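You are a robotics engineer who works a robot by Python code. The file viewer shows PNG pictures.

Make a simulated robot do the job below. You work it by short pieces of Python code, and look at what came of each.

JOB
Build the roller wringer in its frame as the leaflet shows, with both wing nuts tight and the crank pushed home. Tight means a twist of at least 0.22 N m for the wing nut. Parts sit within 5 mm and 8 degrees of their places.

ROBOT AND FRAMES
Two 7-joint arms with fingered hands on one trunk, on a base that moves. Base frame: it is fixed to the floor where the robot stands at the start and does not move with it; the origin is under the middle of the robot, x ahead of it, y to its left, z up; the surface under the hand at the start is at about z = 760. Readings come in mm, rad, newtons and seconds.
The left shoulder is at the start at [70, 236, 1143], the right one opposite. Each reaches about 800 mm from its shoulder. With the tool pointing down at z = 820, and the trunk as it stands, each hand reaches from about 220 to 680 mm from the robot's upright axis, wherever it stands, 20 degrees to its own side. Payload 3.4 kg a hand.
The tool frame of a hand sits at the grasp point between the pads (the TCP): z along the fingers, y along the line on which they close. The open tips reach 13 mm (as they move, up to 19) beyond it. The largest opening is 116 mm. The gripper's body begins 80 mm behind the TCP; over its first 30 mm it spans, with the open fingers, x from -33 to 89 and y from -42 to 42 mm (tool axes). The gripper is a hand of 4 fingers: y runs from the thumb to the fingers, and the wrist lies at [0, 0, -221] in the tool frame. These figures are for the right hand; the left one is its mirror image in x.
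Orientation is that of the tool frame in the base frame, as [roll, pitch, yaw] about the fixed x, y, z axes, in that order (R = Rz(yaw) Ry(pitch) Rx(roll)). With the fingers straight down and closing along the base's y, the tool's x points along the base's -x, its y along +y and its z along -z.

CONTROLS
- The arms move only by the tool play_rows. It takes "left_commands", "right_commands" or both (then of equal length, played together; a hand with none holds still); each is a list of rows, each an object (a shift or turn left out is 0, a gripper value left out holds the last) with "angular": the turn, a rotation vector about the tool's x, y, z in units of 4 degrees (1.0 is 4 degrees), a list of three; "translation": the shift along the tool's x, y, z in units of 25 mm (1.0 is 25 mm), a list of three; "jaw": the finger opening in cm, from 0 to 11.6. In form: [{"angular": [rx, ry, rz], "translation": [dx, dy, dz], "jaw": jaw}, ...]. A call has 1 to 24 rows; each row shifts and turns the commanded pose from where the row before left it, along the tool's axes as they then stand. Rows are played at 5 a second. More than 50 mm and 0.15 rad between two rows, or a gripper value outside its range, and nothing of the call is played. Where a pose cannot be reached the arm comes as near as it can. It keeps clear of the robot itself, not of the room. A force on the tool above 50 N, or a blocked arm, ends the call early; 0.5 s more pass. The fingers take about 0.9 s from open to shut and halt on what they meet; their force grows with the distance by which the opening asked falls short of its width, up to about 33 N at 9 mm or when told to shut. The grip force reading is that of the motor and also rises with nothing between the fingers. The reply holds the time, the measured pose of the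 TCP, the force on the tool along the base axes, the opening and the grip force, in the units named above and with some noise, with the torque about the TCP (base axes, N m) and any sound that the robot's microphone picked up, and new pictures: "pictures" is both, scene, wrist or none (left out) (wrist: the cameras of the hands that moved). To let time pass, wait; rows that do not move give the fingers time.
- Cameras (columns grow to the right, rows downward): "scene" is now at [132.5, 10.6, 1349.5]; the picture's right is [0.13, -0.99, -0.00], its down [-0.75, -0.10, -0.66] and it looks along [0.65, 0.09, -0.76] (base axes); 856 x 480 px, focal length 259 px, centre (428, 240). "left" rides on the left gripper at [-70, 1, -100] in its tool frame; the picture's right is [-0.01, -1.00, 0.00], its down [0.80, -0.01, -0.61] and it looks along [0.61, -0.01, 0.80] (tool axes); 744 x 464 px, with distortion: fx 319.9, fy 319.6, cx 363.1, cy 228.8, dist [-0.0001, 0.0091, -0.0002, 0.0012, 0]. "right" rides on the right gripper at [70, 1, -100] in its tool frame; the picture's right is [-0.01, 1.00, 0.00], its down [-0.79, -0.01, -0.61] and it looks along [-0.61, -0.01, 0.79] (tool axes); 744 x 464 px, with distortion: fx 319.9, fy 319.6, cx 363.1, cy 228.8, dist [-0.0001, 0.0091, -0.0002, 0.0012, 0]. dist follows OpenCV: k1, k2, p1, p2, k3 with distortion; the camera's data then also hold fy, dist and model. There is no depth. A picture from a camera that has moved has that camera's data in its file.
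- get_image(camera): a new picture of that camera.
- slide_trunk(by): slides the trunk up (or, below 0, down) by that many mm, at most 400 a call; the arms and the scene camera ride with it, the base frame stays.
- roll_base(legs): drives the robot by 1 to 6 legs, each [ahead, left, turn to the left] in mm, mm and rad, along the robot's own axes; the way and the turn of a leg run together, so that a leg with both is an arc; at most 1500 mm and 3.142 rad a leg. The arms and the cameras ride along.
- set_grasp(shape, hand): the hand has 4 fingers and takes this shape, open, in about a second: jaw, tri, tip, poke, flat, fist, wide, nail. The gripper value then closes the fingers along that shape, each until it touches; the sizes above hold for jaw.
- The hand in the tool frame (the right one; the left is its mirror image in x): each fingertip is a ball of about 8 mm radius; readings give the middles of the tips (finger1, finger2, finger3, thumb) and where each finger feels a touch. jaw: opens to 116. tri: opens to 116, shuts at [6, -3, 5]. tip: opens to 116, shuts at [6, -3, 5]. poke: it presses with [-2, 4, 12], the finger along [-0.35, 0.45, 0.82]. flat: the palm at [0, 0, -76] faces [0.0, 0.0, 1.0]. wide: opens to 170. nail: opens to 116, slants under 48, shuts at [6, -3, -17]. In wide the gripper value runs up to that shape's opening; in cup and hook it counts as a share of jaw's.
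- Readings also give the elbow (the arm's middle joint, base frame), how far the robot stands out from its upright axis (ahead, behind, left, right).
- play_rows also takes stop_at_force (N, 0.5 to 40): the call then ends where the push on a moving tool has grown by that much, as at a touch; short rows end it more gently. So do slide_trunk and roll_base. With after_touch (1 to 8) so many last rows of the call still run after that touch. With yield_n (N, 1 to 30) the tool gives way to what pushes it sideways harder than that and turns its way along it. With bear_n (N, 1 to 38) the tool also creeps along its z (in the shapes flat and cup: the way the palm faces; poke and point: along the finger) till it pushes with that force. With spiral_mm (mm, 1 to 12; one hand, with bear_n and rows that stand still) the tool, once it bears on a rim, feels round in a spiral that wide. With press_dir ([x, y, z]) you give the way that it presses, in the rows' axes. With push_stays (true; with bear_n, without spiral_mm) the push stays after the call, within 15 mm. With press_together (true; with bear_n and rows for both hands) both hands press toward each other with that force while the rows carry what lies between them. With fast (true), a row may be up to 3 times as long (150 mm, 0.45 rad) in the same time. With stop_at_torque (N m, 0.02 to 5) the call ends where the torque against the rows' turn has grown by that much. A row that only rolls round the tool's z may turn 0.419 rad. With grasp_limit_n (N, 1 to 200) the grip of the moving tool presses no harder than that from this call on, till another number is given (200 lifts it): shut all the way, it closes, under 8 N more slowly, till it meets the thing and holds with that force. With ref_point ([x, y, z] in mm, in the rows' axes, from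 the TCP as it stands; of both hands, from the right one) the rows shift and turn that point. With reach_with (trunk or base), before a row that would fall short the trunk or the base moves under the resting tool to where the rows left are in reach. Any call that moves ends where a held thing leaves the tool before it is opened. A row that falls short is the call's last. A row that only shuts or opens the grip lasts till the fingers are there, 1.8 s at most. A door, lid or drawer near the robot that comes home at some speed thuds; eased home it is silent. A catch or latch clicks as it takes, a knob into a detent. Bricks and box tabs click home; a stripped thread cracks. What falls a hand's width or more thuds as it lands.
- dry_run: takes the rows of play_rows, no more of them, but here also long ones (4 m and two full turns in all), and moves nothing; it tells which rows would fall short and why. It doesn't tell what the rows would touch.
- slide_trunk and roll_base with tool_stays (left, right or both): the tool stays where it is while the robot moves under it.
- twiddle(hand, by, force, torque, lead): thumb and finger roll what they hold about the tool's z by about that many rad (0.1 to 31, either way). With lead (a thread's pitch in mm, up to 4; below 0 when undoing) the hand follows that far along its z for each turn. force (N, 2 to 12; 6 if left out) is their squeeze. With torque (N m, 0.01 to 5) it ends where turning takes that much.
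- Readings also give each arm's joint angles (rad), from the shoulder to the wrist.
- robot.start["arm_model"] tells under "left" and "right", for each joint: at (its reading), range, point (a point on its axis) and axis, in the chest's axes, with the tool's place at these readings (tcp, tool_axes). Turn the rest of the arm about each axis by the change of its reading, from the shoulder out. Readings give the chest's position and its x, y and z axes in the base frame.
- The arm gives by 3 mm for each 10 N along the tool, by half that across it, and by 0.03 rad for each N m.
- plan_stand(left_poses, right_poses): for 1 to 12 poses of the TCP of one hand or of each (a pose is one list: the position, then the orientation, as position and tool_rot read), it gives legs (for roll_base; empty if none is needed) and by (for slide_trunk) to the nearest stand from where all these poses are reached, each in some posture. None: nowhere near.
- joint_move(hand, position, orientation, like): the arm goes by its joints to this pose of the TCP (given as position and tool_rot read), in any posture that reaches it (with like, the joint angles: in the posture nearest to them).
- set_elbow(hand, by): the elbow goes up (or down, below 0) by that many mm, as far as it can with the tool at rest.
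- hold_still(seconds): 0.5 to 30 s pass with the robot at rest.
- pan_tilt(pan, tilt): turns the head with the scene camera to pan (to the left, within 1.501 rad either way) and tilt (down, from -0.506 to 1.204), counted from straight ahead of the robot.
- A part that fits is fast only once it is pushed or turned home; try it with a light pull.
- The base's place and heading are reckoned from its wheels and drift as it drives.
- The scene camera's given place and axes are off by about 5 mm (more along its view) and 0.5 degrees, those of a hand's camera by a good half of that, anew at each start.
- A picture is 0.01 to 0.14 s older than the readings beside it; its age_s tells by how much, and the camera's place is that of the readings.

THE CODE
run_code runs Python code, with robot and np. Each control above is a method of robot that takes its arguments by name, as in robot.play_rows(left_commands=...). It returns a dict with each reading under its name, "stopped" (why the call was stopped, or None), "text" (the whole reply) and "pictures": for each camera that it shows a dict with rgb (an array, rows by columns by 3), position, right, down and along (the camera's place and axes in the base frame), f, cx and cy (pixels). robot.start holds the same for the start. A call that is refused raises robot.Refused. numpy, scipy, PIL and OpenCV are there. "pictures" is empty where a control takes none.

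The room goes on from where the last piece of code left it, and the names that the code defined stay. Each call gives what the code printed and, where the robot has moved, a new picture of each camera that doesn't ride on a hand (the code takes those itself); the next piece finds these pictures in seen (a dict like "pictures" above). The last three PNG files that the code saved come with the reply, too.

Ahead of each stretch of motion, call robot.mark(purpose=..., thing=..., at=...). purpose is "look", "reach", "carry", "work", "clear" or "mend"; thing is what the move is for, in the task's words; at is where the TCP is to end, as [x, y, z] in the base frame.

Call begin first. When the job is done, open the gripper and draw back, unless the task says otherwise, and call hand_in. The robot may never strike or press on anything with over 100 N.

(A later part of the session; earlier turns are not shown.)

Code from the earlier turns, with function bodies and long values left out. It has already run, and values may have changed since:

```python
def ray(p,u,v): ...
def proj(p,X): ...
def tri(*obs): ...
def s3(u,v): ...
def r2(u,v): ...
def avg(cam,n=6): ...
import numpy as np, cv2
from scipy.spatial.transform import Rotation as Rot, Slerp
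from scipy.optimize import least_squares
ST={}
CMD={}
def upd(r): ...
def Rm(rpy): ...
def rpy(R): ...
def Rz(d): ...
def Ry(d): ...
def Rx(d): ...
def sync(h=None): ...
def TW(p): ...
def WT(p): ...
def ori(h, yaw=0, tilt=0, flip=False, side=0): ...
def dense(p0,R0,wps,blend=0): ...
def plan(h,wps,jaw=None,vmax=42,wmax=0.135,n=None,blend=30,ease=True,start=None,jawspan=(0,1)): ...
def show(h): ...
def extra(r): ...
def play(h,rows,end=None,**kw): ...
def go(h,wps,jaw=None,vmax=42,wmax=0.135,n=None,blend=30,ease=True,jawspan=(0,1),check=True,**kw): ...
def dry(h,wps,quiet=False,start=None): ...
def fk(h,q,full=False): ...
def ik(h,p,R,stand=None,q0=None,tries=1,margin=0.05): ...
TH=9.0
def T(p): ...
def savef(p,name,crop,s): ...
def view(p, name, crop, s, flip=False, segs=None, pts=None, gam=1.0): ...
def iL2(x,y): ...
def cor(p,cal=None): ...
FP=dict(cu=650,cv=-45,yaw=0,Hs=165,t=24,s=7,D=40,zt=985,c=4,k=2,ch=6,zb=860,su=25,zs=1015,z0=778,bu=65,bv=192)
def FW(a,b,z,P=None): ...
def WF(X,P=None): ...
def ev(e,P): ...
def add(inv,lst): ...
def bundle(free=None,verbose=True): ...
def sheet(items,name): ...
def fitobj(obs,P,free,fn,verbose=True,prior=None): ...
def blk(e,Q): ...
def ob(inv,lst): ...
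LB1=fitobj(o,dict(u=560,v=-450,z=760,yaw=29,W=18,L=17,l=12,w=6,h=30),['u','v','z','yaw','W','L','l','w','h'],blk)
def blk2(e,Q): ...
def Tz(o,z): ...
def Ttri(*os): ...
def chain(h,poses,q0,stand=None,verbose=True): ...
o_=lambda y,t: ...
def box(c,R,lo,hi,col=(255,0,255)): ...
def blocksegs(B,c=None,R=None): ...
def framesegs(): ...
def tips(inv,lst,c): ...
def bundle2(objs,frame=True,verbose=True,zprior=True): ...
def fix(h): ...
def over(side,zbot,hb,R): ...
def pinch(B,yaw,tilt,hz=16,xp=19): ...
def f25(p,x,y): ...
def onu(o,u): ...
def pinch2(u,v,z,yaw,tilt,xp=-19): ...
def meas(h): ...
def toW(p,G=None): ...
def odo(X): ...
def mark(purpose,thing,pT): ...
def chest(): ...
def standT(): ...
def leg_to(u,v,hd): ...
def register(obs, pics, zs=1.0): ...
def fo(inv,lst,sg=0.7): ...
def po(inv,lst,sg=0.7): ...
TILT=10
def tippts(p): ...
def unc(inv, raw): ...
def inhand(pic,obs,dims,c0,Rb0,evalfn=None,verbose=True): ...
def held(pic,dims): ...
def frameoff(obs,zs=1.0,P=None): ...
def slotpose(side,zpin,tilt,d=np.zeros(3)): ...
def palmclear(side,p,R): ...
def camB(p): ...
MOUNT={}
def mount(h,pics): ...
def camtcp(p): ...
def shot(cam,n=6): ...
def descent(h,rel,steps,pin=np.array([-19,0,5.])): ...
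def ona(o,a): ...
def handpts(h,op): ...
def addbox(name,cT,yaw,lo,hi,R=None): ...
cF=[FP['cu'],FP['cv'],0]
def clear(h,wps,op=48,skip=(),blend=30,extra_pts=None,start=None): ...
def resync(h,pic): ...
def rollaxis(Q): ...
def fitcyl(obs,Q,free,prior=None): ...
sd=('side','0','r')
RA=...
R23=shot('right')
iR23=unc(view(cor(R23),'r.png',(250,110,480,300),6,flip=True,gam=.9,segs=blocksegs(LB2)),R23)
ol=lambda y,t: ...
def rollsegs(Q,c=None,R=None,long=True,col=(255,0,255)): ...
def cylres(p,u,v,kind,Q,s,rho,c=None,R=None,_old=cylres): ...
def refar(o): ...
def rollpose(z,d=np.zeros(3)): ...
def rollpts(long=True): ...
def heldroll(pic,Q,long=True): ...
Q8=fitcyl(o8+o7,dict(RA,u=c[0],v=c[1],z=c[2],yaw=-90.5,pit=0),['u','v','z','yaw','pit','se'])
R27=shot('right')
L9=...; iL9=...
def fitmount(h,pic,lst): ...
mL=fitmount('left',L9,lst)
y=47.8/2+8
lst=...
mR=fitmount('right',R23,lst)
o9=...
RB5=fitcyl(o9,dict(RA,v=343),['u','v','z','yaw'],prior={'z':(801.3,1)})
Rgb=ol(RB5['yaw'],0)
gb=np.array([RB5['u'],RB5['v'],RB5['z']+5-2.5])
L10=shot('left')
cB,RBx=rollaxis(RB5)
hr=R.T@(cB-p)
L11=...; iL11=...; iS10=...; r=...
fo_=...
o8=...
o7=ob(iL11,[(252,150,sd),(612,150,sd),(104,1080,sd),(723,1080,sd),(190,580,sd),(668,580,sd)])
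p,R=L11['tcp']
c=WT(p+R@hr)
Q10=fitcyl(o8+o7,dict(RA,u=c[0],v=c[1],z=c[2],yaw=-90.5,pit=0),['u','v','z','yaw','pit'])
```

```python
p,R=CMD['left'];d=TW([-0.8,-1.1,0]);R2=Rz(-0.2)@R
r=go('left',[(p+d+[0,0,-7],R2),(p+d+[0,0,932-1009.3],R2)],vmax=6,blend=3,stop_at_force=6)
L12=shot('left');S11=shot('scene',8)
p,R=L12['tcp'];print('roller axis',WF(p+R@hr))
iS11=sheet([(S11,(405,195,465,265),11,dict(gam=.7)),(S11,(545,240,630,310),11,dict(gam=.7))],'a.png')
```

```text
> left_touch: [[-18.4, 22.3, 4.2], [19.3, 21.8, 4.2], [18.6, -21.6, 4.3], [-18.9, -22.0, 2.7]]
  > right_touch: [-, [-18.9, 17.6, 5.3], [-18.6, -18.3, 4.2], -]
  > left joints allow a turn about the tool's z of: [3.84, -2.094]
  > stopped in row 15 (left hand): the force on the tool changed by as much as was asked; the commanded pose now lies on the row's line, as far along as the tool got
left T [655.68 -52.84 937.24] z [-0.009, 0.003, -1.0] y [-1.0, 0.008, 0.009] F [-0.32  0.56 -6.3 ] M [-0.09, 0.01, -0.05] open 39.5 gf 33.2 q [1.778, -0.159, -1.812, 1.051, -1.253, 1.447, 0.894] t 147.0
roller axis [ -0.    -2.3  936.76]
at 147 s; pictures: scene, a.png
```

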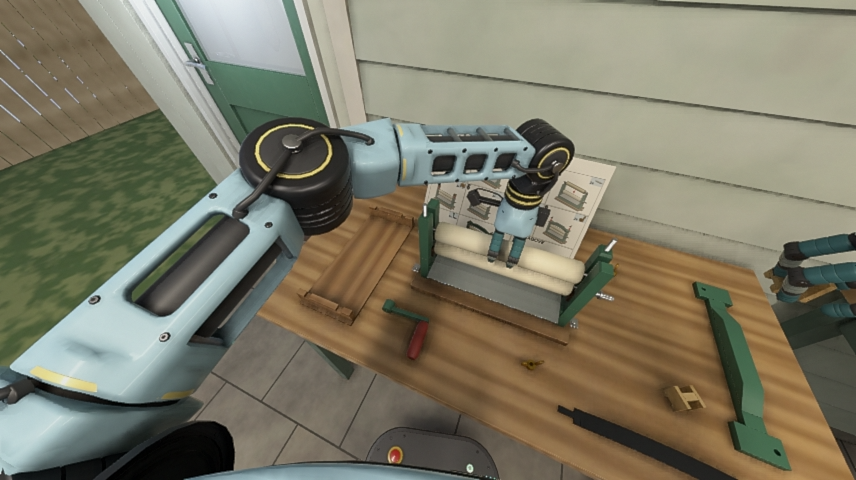

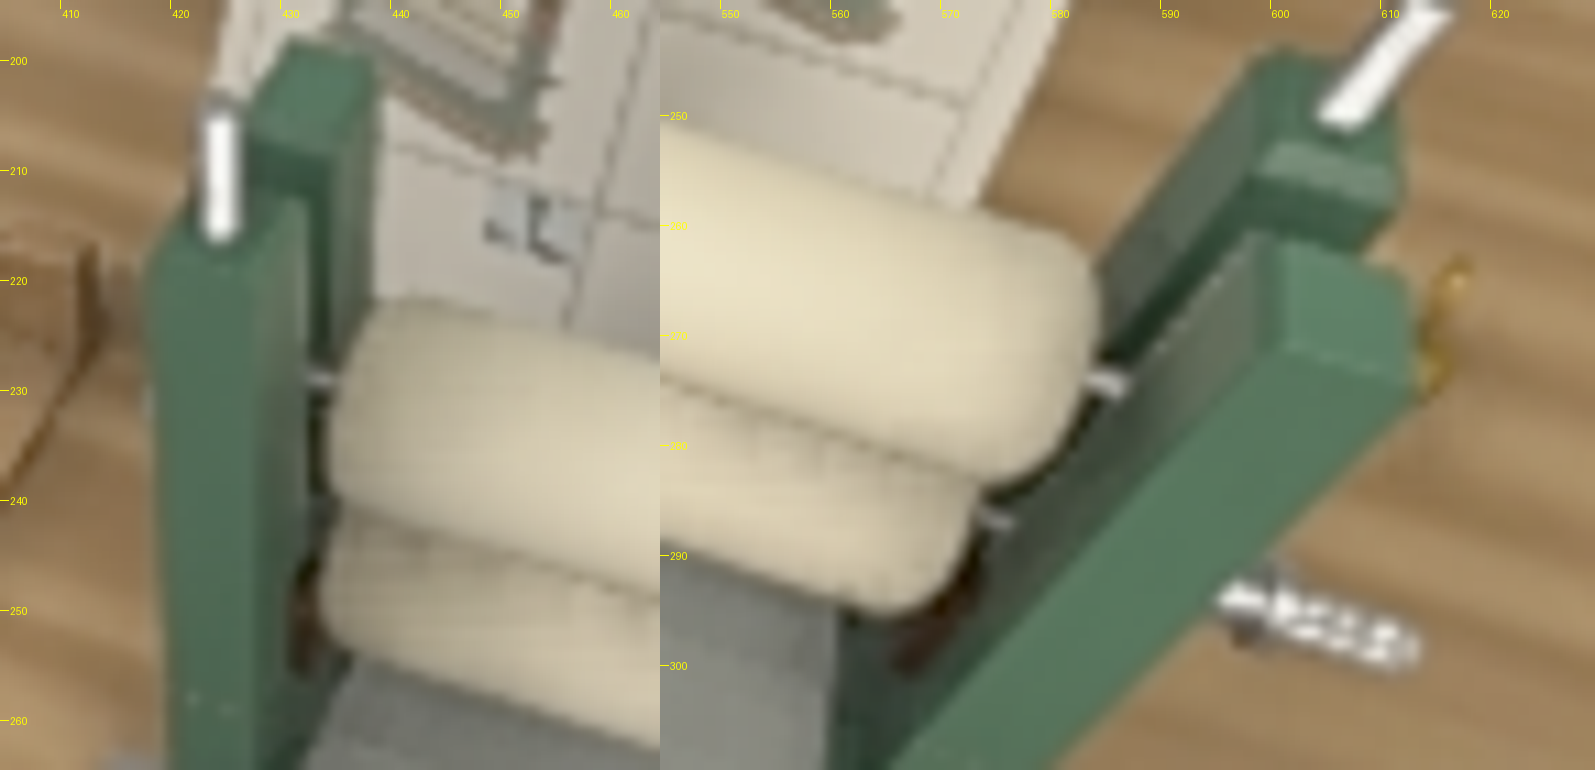

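```python
fo_=frameoff(ob(iS11,[(1283,342,'-D,Ri-k,zt'),(1412,380,'-D,Ro+k,zt'),(1281,242,'-s-c,Ri-k,zt'),(1406,279,'-s-c,Ro+k,zt'),(220,229,'-su,Hs,zt'),(221,100,'-su,Hs,zs'),(290,37,'D,Lo-k,zt'),(365,52,'D,Li+k,zt')]),zs=.5)
oU=ob(iS11,[(420,297,sd),(640,350,sd),(680,126,sd),(1040,228,sd),(328,440,('near','-hl','r-2')),(1101,305,('far','hl','r-2')),(400,520,sd),(950,480,sd)])
oL=ob(iS11,[(400,665,sd),(640,738,sd),(680,548,sd),(860,610,sd),(320,605,('near','-hl','r-2')),(1418,648,('far','se','re-1'))])
QU=fitcyl(oU,dict(Q10,z=936.5,pit=0),['u','v','hl']);QL=fitcyl(oL,dict(Q8,z=891.5,pit=0),['u','v'])
for Q in(QU,QL): print(WF(TW([Q['u'],Q['v'],Q['z']])-TW(fo_)))
```

```text
frame seen off by [-0.09  0.53  0.69] rms 0.44247088448989497
{'u': 655.49, 'v': -51.63, 'z': 936.5, 'yaw': -90.22, 'r': 22.43, 'rs': 5.67, 'hl': 143.44, 'hs': 187.35, 'sc': 198.17, 'wc': 4, 'rc': 8.63, 'se': 221.29, 're': 5.44, 'pit': 0} [-0.4, 0.5, -0.0, 0.1, 0.0, -0.0, -0.4, 0.5]
{'u': 655.6, 'v': -53.0, 'z': 891.5, 'yaw': -90.35, 'r': 22.43, 'rs': 5.67, 'hl': 144.19, 'hs': 187.35, 'sc': 198.17, 'wc': 4, 'rc': 8.63, 'se': 220.37, 're': 5.44, 'pit': 0} [0.0, -0.4, 0.0, 0.3, -0.2, -0.1]
[  0.38  -0.65 935.81]
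[  0.5   -2.02 890.81]
at 147 s; pictures: none, as the robot has not moved
```

```python
resync('left',L12);p,R=CMD['left']
w=[(p+[0,0,95],R),(TW([625,50,1065]),ol(-80,8)),(TW([550,255,1052]),ol(-60,20))]
t=dry('left',w);c=clear('left',w,op=64,blend=35)
if 'every' in t and min(c.values())>8:
    mark('clear','upper roller',[550,255,1052])
    r=upd(robot.play_rows(left_commands=[{'jaw':6.4}]))
    r=go('left',w,blend=35)
    L13=shot('left');R28=shot('right')
    view(cor(L13),'l.png',(200,100,540,420),4,flip=True,segs=framesegs())
    iR28=view(R28,'r.png',(240,100,490,320),5.5,flip=True,gam=.9)
```

```text
12 every row is in reach
left fingertips at the last pose, as now bent (base frame): [[474.0, 334.0, 1039.0], [496.0, 306.0, 1053.0], [538.0, 340.0, 1053.0], [515.0, 367.0, 1040.0]]
clear {'studL': 25.6}
  > right_touch: [-, [-19.1, 18.3, 4.7], [-19.4, -17.2, 4.7], -]
  > left joints allow a turn about the tool's z of: [4.014, -1.92]
left T [ 547.93  254.78 1053.04] z [0.175, -0.297, -0.939] y [-0.867, -0.498, -0.004] F [-0.47  0.88  0.7 ] M [0.02, -0.0, 0.04] open 63.8 gf 0.1 q [1.957, 1.164, -1.651, 1.887, -1.152, 1.482, 1.009] t 151.6
at 152 s; pictures: scene, l.png, r.png
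```

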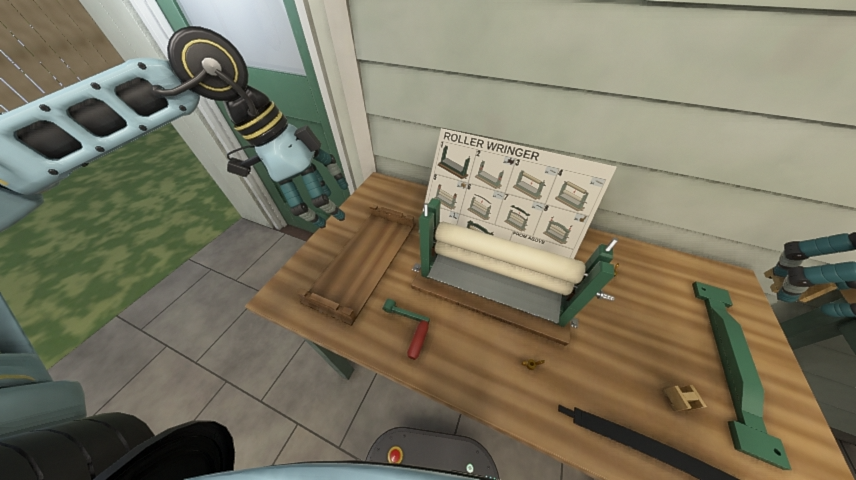

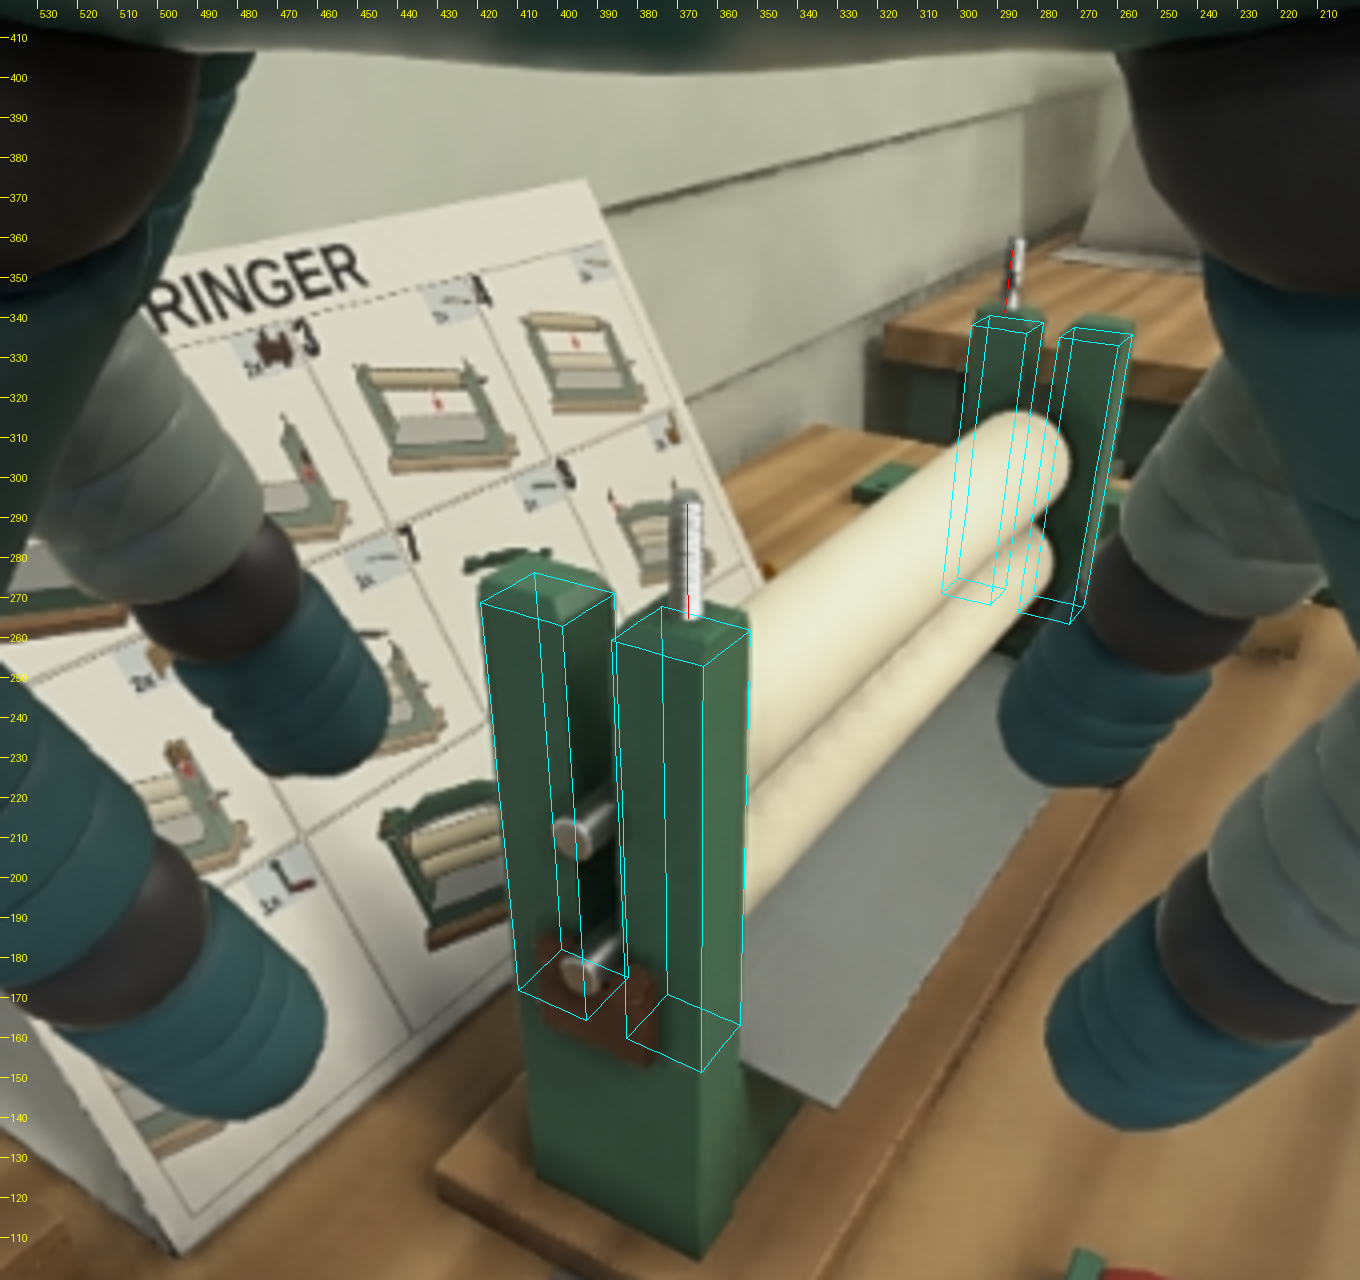

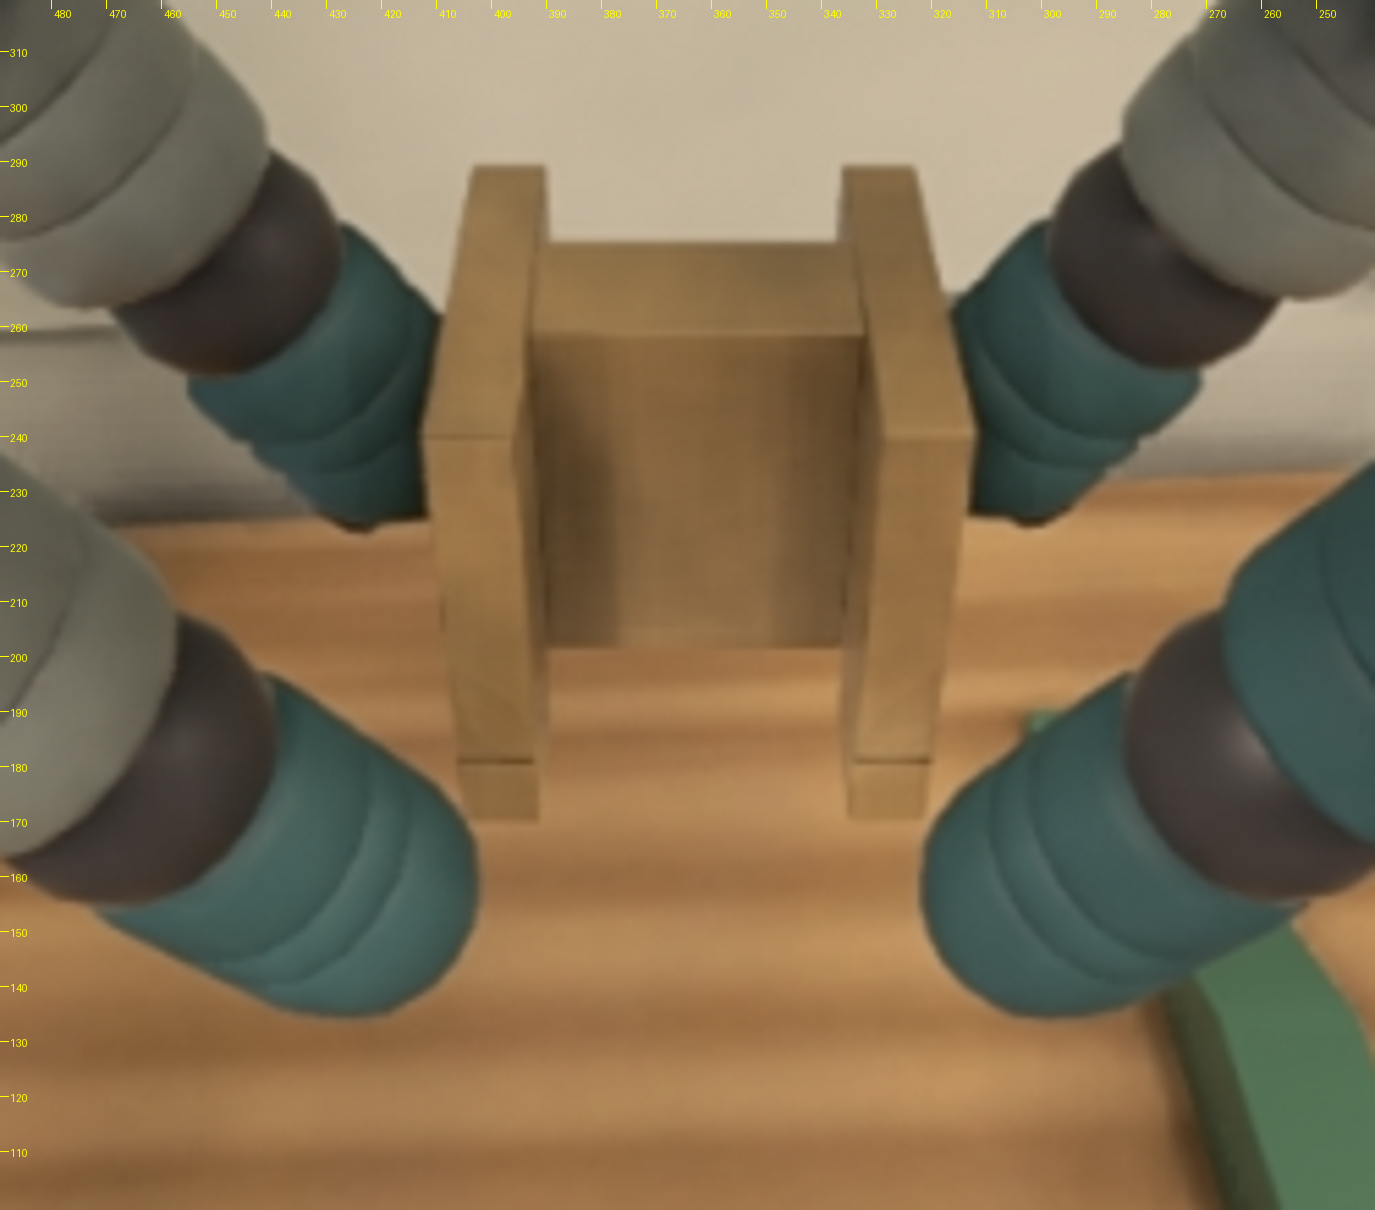

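```python
DL=dict(W=17.8,L=17.4,l=11.6,w=6.4,h=36.6,hn=7)
o=ob(iR28,[(473,166,'W,L,h'),(545,166,'W,l,h'),(843,166,'W,-l,h'),(914,166,'W,-L,h'),(422,437,'-W,L,h'),(512,437,'-W,l,h'),(886,435,'-W,-l,h'),(977,435,'-W,-L,h'),(464,820,'-W,L,0'),(538,820,'-W,l,0'),(849,819,'-W,-l,0'),(925,819,'-W,-L,0'),(531,334,'-w,l,h'),(863,334,'-w,-l,h'),(548,648,'-w,l,hn'),(842,648,'-w,-l,hn')])
hb,Rhb=inhand(R28,o,DL,np.array([-12,0,30.]),o_(0,13).T@Rz(TH))
Rs=Rz(TH+FP['yaw'])@Rhb.T;resync('right',R28)
w=[(TW([630,-330,1078]),Rs),(over(1,1045,hb,Rs),Rs),(over(1,1016,hb,Rs),Rs)]
t=dry('right',w+[(over(1,935,hb,Rs),Rs)]);c=clear('right',w,op=27,blend=16);print(palmclear(1,over(1,937,hb,Rs),Rs),'pinch z at seat',(over(1,935,hb,Rs)+Rs@np.array([-19,0,5.]))[2])
if 'every' in t:
    mark('carry','first upper bearing block to the left slot',WT(over(1,938,hb,Rs)))
    r=go('right',w,blend=16,vmax=34)
    R29=shot('right');L14=shot('left')
    iR29=view(R29,'a.png',(240,60,490,320),5.5,flip=True,gam=.8)
    view(cor(L14),'l.png',(320,200,460,350),6,flip=True,segs=held(R29,DL)+framesegs())
```

```text
in hand [-13.66   0.6   30.2    0.58   0.74  -0.01] rms 0.3425771723939383
17 every row is in reach
right fingertips at the last pose, as now bent (base frame): [[596.0, 229.0, 948.0], [633.0, 236.0, 957.0], [639.0, 192.0, 957.0], [602.0, 188.0, 948.0]]
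clear {'postL': 33.2, 'studL': 16.2}
20.0 pinch z at seat 960.7523632799941
  > right_touch: [-, [-20.2, 18.1, 5.6], [-19.1, -18.4, 5.3], -]
  > right joints allow a turn about the tool's z of: [3.142, -2.793]
right T [ 638.97  112.27 1041.24] z [0.238, -0.01, -0.971] y [0.008, 1.0, -0.008] F [ 0.34 -1.07 -0.7 ] M [-0.01, 0.02, 0.0] open 27.0 gf 0.0 q [1.864, -0.023, -1.569, 1.215, 1.606, -1.658, -0.072] t 156.7
at 157 s; pictures: scene, a.png, l.png
```

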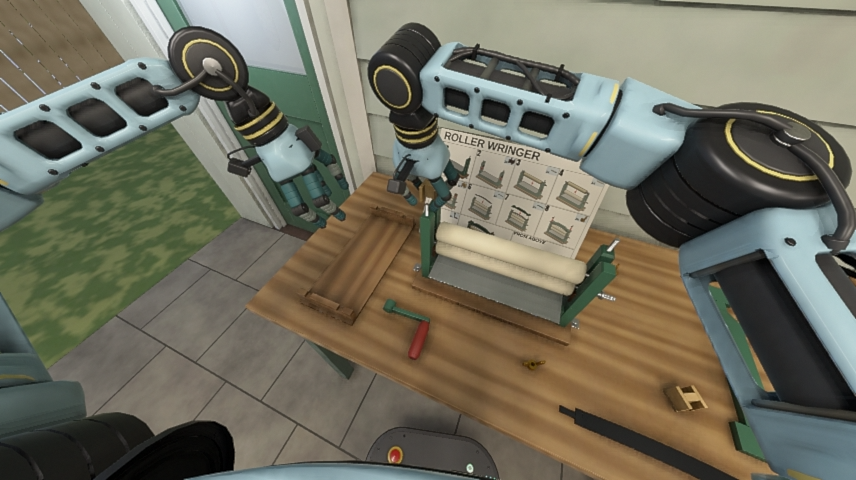

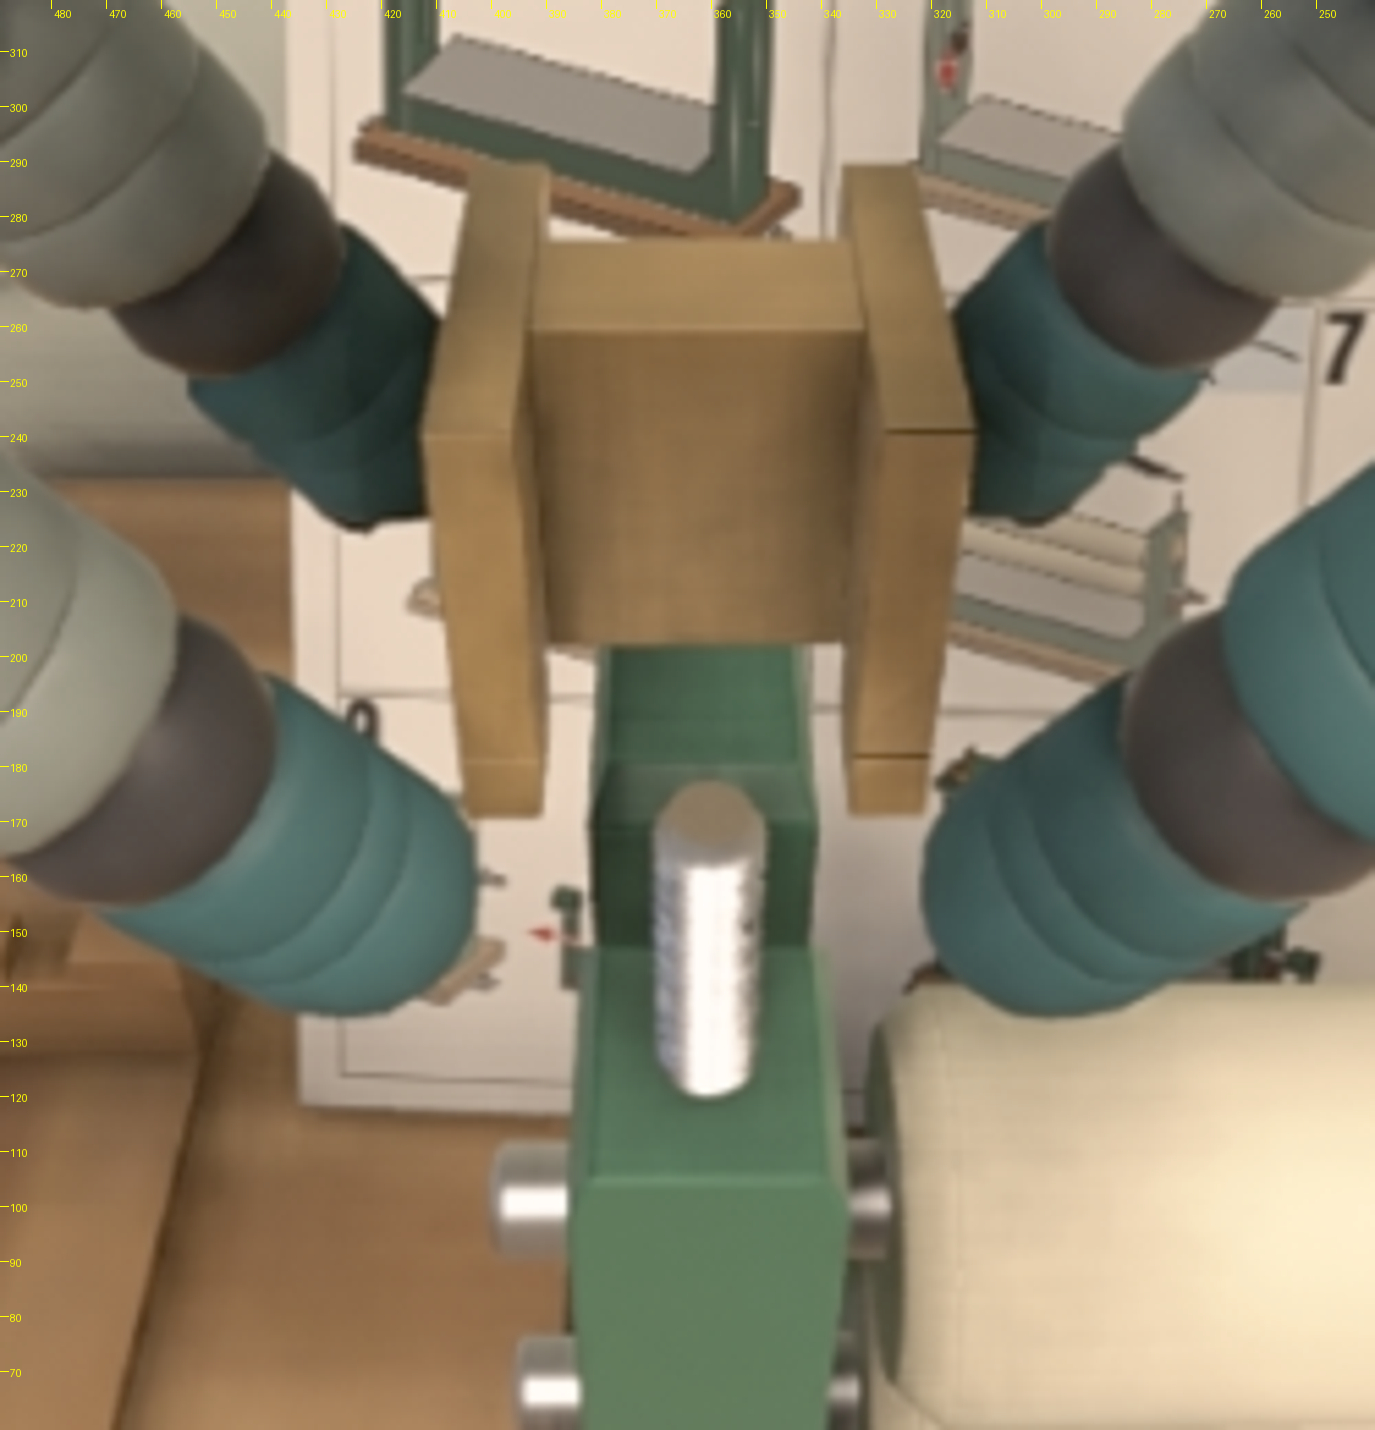

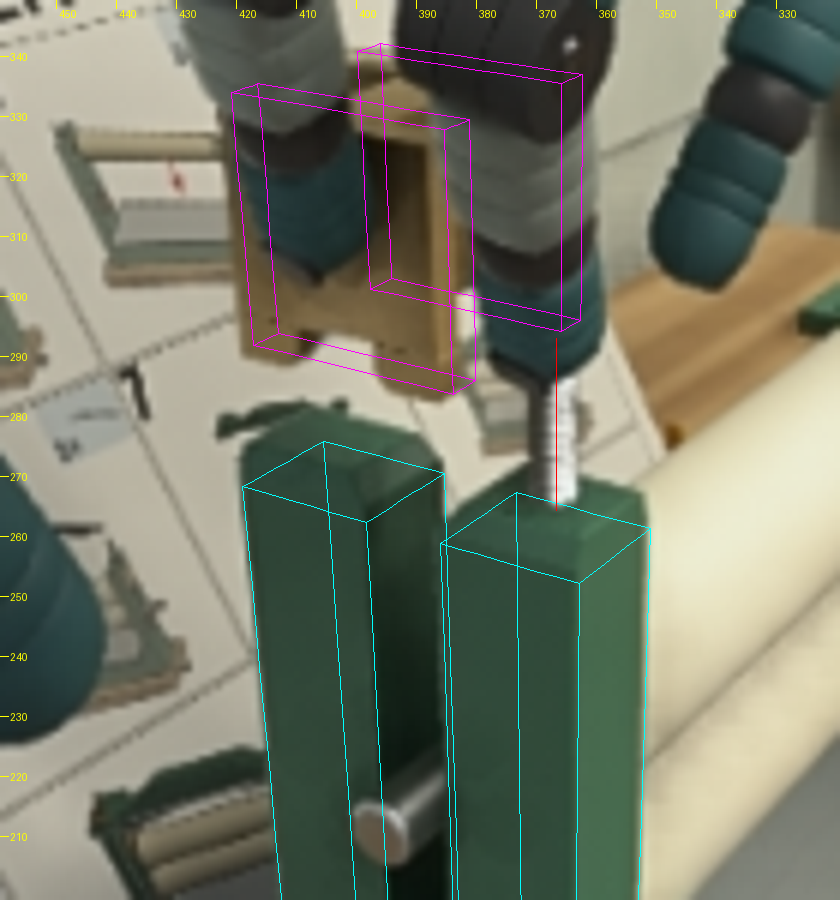

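```python
o=ob(iR29,[(469,166,'W,L,h'),(843,165,'W,-l,h'),(914,164,'W,-L,h'),(422,434,'-W,L,h'),(512,433,'-W,l,h'),(886,431,'-W,-l,h'),(977,431,'-W,-L,h'),(468,818,'-W,L,0'),(542,818,'-W,l,0'),(849,816,'-W,-l,0'),(924,815,'-W,-L,0'),(531,331,'-w,l,h'),(863,330,'-w,-l,h'),(549,644,'-w,l,hn'),(842,643,'-w,-l,hn')])
hb,Rhb=inhand(R29,o,DL,hb,Rhb)
fo_=frameoff(ob(iR29,[(592,1181,'-D,Lo-k,zt'),(827,1180,'-D,Li+k,zt'),(568,1215,'-D,Lo,zc'),(850,1213,'-D,Li,zc'),(583,950,'-s,Lo,zc'),(829,948,'-s,Li,zc'),(589,826,'s,Lo,zc'),(819,825,'s,Li,zc'),(609,766,'s+c,Lo-k,zt'),(710,818,'-su,Hs,zs')]))
p,R=R29['tcp'];rel=WF(p+R@hb-TW(fo_))-[0,FP['Hs'],0];print('block rel. slot',rel,'block rot',np.degrees(Rot.from_matrix(Rz(-TH-FP['yaw'])@R@Rhb).as_rotvec()))
if np.abs(rel[:2]).max()<5:
    W_=descent('right',rel,[(1003,0),(942,0)])
    r=go('right',W_,vmax=6,blend=4,stop_at_force=4)
    R30=shot('right');L15=shot('left')
    p,R=R30['tcp'];print(WF(p+R@hb))
    view(R30,'a.png',(240,100,490,360),4,flip=True,gam=.8);view(L15,'l.png',(320,160,460,310),6,flip=True)
```

```text
in hand [-13.95   0.53  30.25  -0.13   0.06   0.09] rms 0.3756721223189186
frame seen off by [-1.85 -0.18  4.19] rms 0.7277007956329934
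block rel. slot [   4.56    0.99 1012.92] block rot [-0.1   0.17  0.04]
  > right_touch: [-, [-19.1, 17.9, 5.1], [-19.3, -17.5, 5.4], -]
  > right joints allow a turn about the tool's z of: [2.967, -2.967]
right T [634.15 110.6  970.74] z [0.238, -0.01, -0.971] y [0.01, 1.0, -0.008] F [-0.28 -0.46  0.4 ] M [0.02, -0.02, 0.01] open 27.0 gf 0.0 q [1.754, 0.007, -1.655, 1.319, 1.527, -1.546, 0.009] t 160.2
[ -4.02 163.24 944.37]
at 160 s; pictures: scene, a.png, l.png
```

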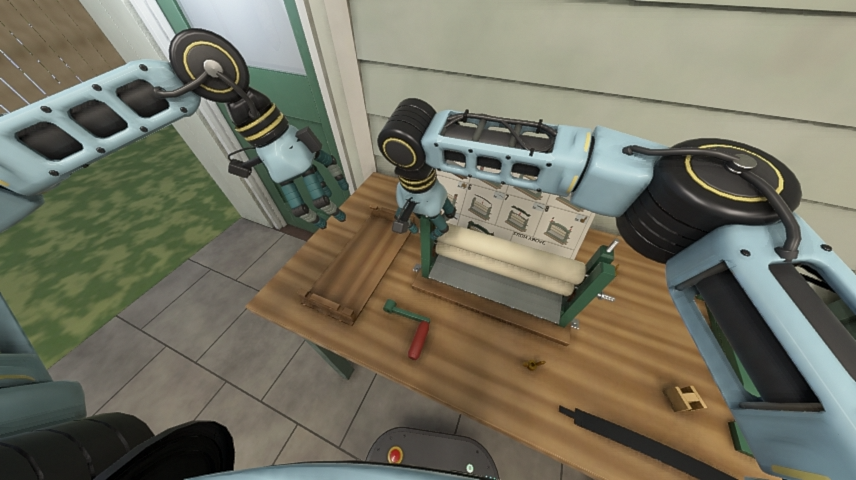

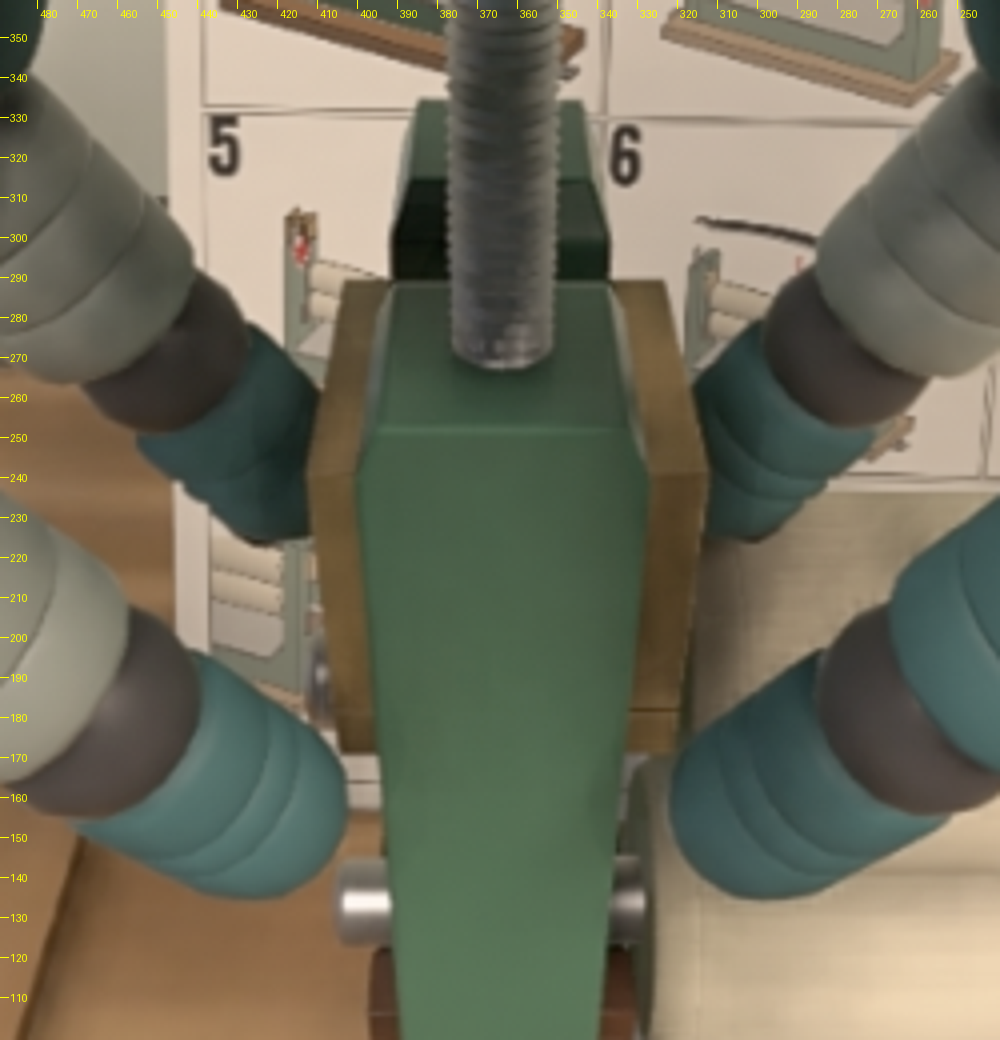

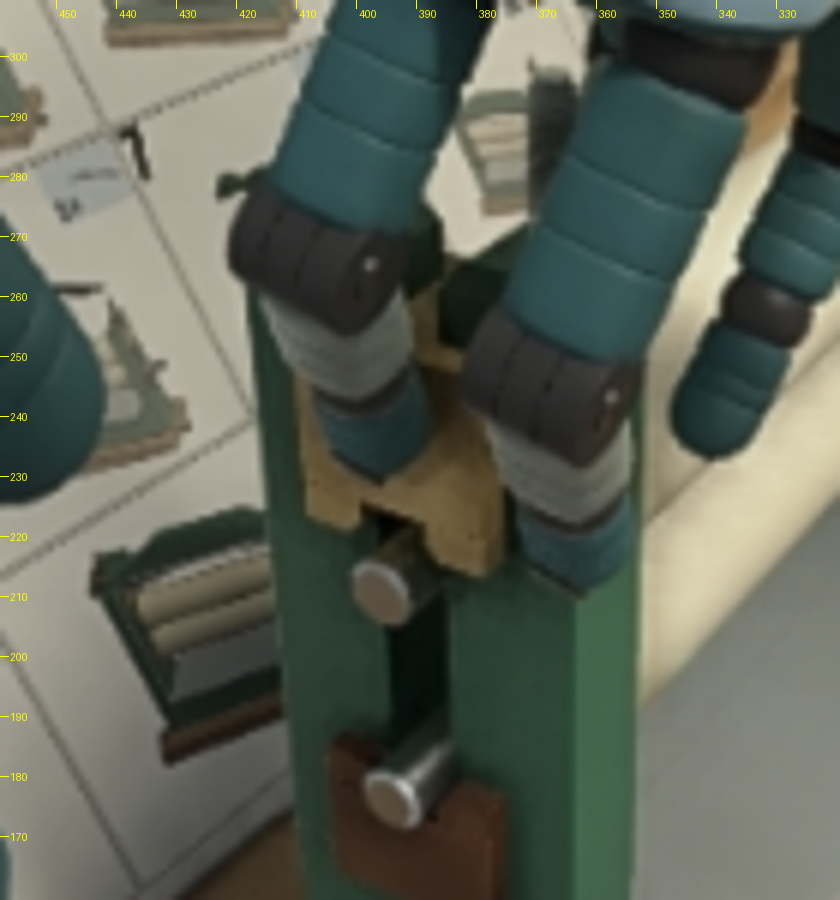

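```python
resync('right',R30);p,R=CMD['right']
LB1.update(DL,z=761.5)
g4,Rg4=pinch2(LB1['u'],LB1['v'],789.5,LB1['yaw'],TILT);ax4=WT(Rg4[:,2])
addbox('rollers',cF,FP['yaw'],(-22,-144,869),(22,144,959));addbox('shaft',cF,FP['yaw'],(-9,-222,882),(9,-164,900));addbox('spring',[465,-410,760],0,(-17,-182,0),(17,182,28))
w=[(p+[0,0,82],R),(TW([635,-60,1062]),o_(0,12)),(TW([610,-330,1050]),o_(12,10)),(TW([560,-440,940]),o_(22,10)),(TW(g4-ax4*75),Rg4)]
t=dry('right',w+[(TW(g4),Rg4)]);c=clear('right',w,blend=25)
if 'every' in t:
    mark('clear','first upper bearing block',WT(p+[0,0,82]))
    r=upd(robot.play_rows(right_commands=[{'jaw':4.8}]))
    mark('reach','second upper bearing block',g4)
    r=go('right',w,blend=25)
    R31=shot('right');L16=shot('left')
    iR31=unc(view(cor(R31),'r.png',(250,90,480,280),6,flip=True,gam=.9,segs=blocksegs(LB1)),R31);view(L16,'l.png',(320,160,460,310),6,flip=True)
```

```text
22 every row is in reach
right fingertips at the last pose, as now bent (base frame): [[585.0, -356.0, 780.0], [615.0, -333.0, 787.0], [640.0, -370.0, 787.0], [609.0, -390.0, 780.0]]
clear {'postL': 12.1, 'studL': 20.6, 'studR': 34.3, 'rollers': 3.4}
  > right joints allow a turn about the tool's z of: [4.887, -1.222]
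right T [ 534.29 -460.31  862.84] z [0.156, 0.074, -0.985] y [-0.436, 0.9, -0.002] F [ 0.15 -0.33  0.  ] M [-0.02, 0.04, -0.01] open 48.0 gf 0.2 q [1.71, 2.297, -1.881, 2.327, 1.386, -1.312, -1.709] t 167.1
at 167 s; pictures: scene, r.png, l.png
```

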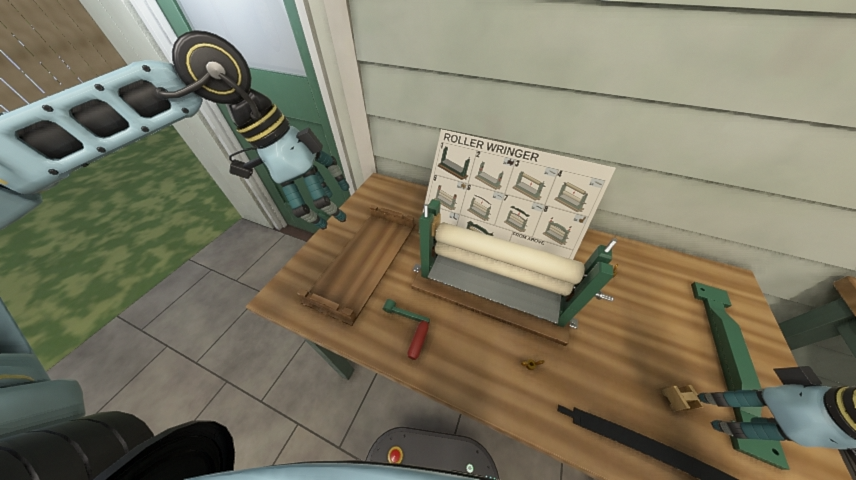

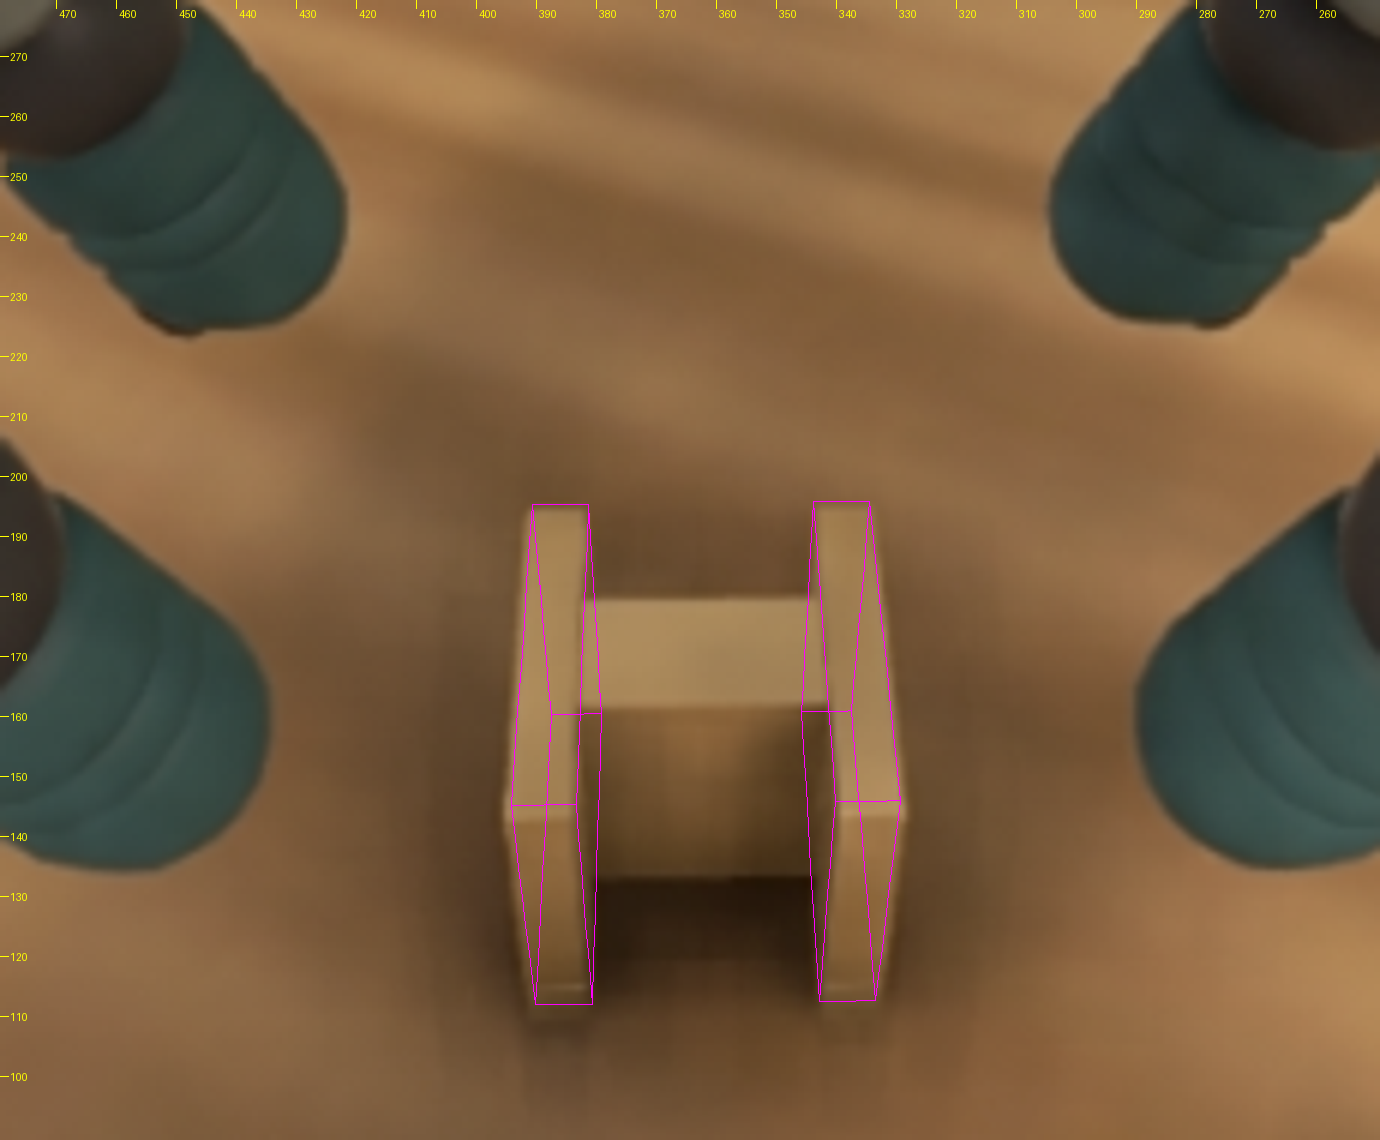

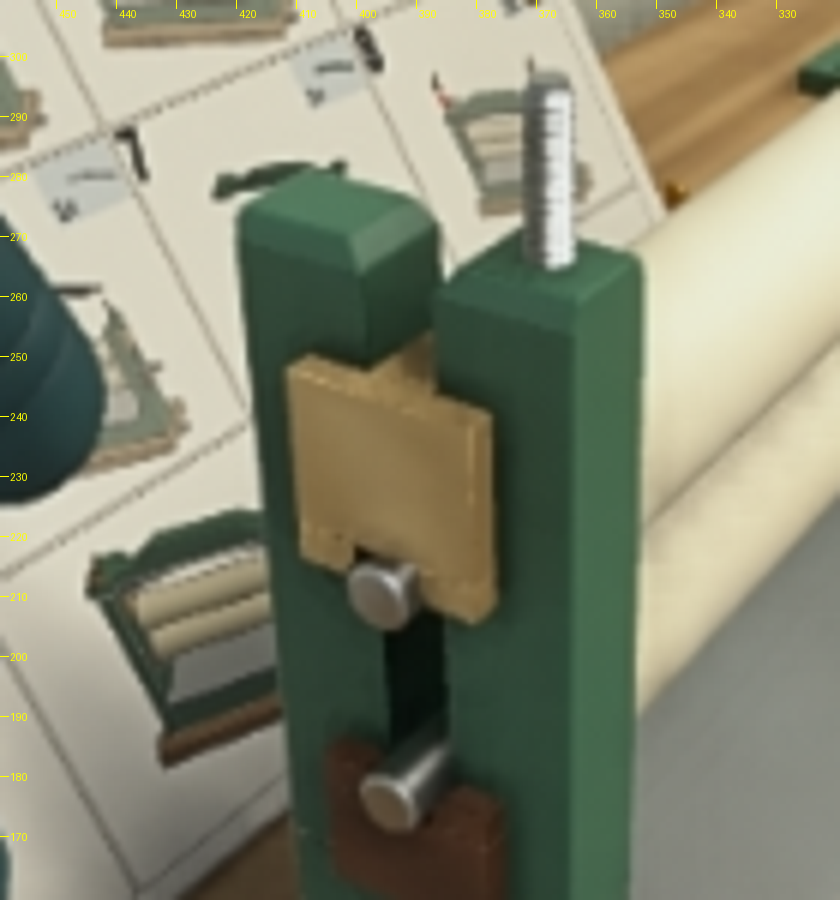

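```python
o=ob(iR31,[(528,508,'W,L,h'),(587,508,'W,l,h'),(816,506,'W,-l,h'),(872,505,'W,-L,h'),(504,822,'-W,L,h'),(571,820,'-W,l,h'),(839,817,'-W,-l,h'),(908,815,'-W,-L,h'),(581,709,'-w,l,h'),(828,705,'-w,-l,h'),(597,879,'-w,l,hn'),(815,877,'-w,-l,hn')])
fitobj(o,LB1,['u','v','yaw'],blk)
resync('right',R31)
g4,Rg4=pinch2(LB1['u'],LB1['v'],791,LB1['yaw'],TILT);ax4=WT(Rg4[:,2])
r=go('right',[(TW(g4-ax4*38),Rg4),(TW(g4),Rg4)],vmax=22,blend=15)
R32=shot('right');print(WT(R32['tcp'][0])-g4)
iR32=unc(view(cor(R32),'r.png',(220,100,510,320),3.5,flip=True,segs=blocksegs(LB1),gam=.9),R32)
```

```text
{'u': 559.18, 'v': -446.62, 'z': 761.5, 'yaw': 26.02, 'W': 17.8, 'L': 17.4, 'l': 11.6, 'w': 6.4, 'h': 36.6, 'hn': 7} rms 0.61 max 1.09
  > right joints allow a turn about the tool's z of: [4.887, -1.396]
right T [ 544.39 -455.32  790.54] z [0.154, 0.079, -0.985] y [-0.439, 0.899, 0.004] F [-0.31 -0.05 -0.1 ] M [0.0, 0.0, 0.02] open 48.0 gf 0.1 q [1.716, 2.171, -2.142, 2.211, 1.237, -1.091, -1.651] t 168.8
[ 1.13  0.21 -0.04]
at 169 s; pictures: scene, r.png
```

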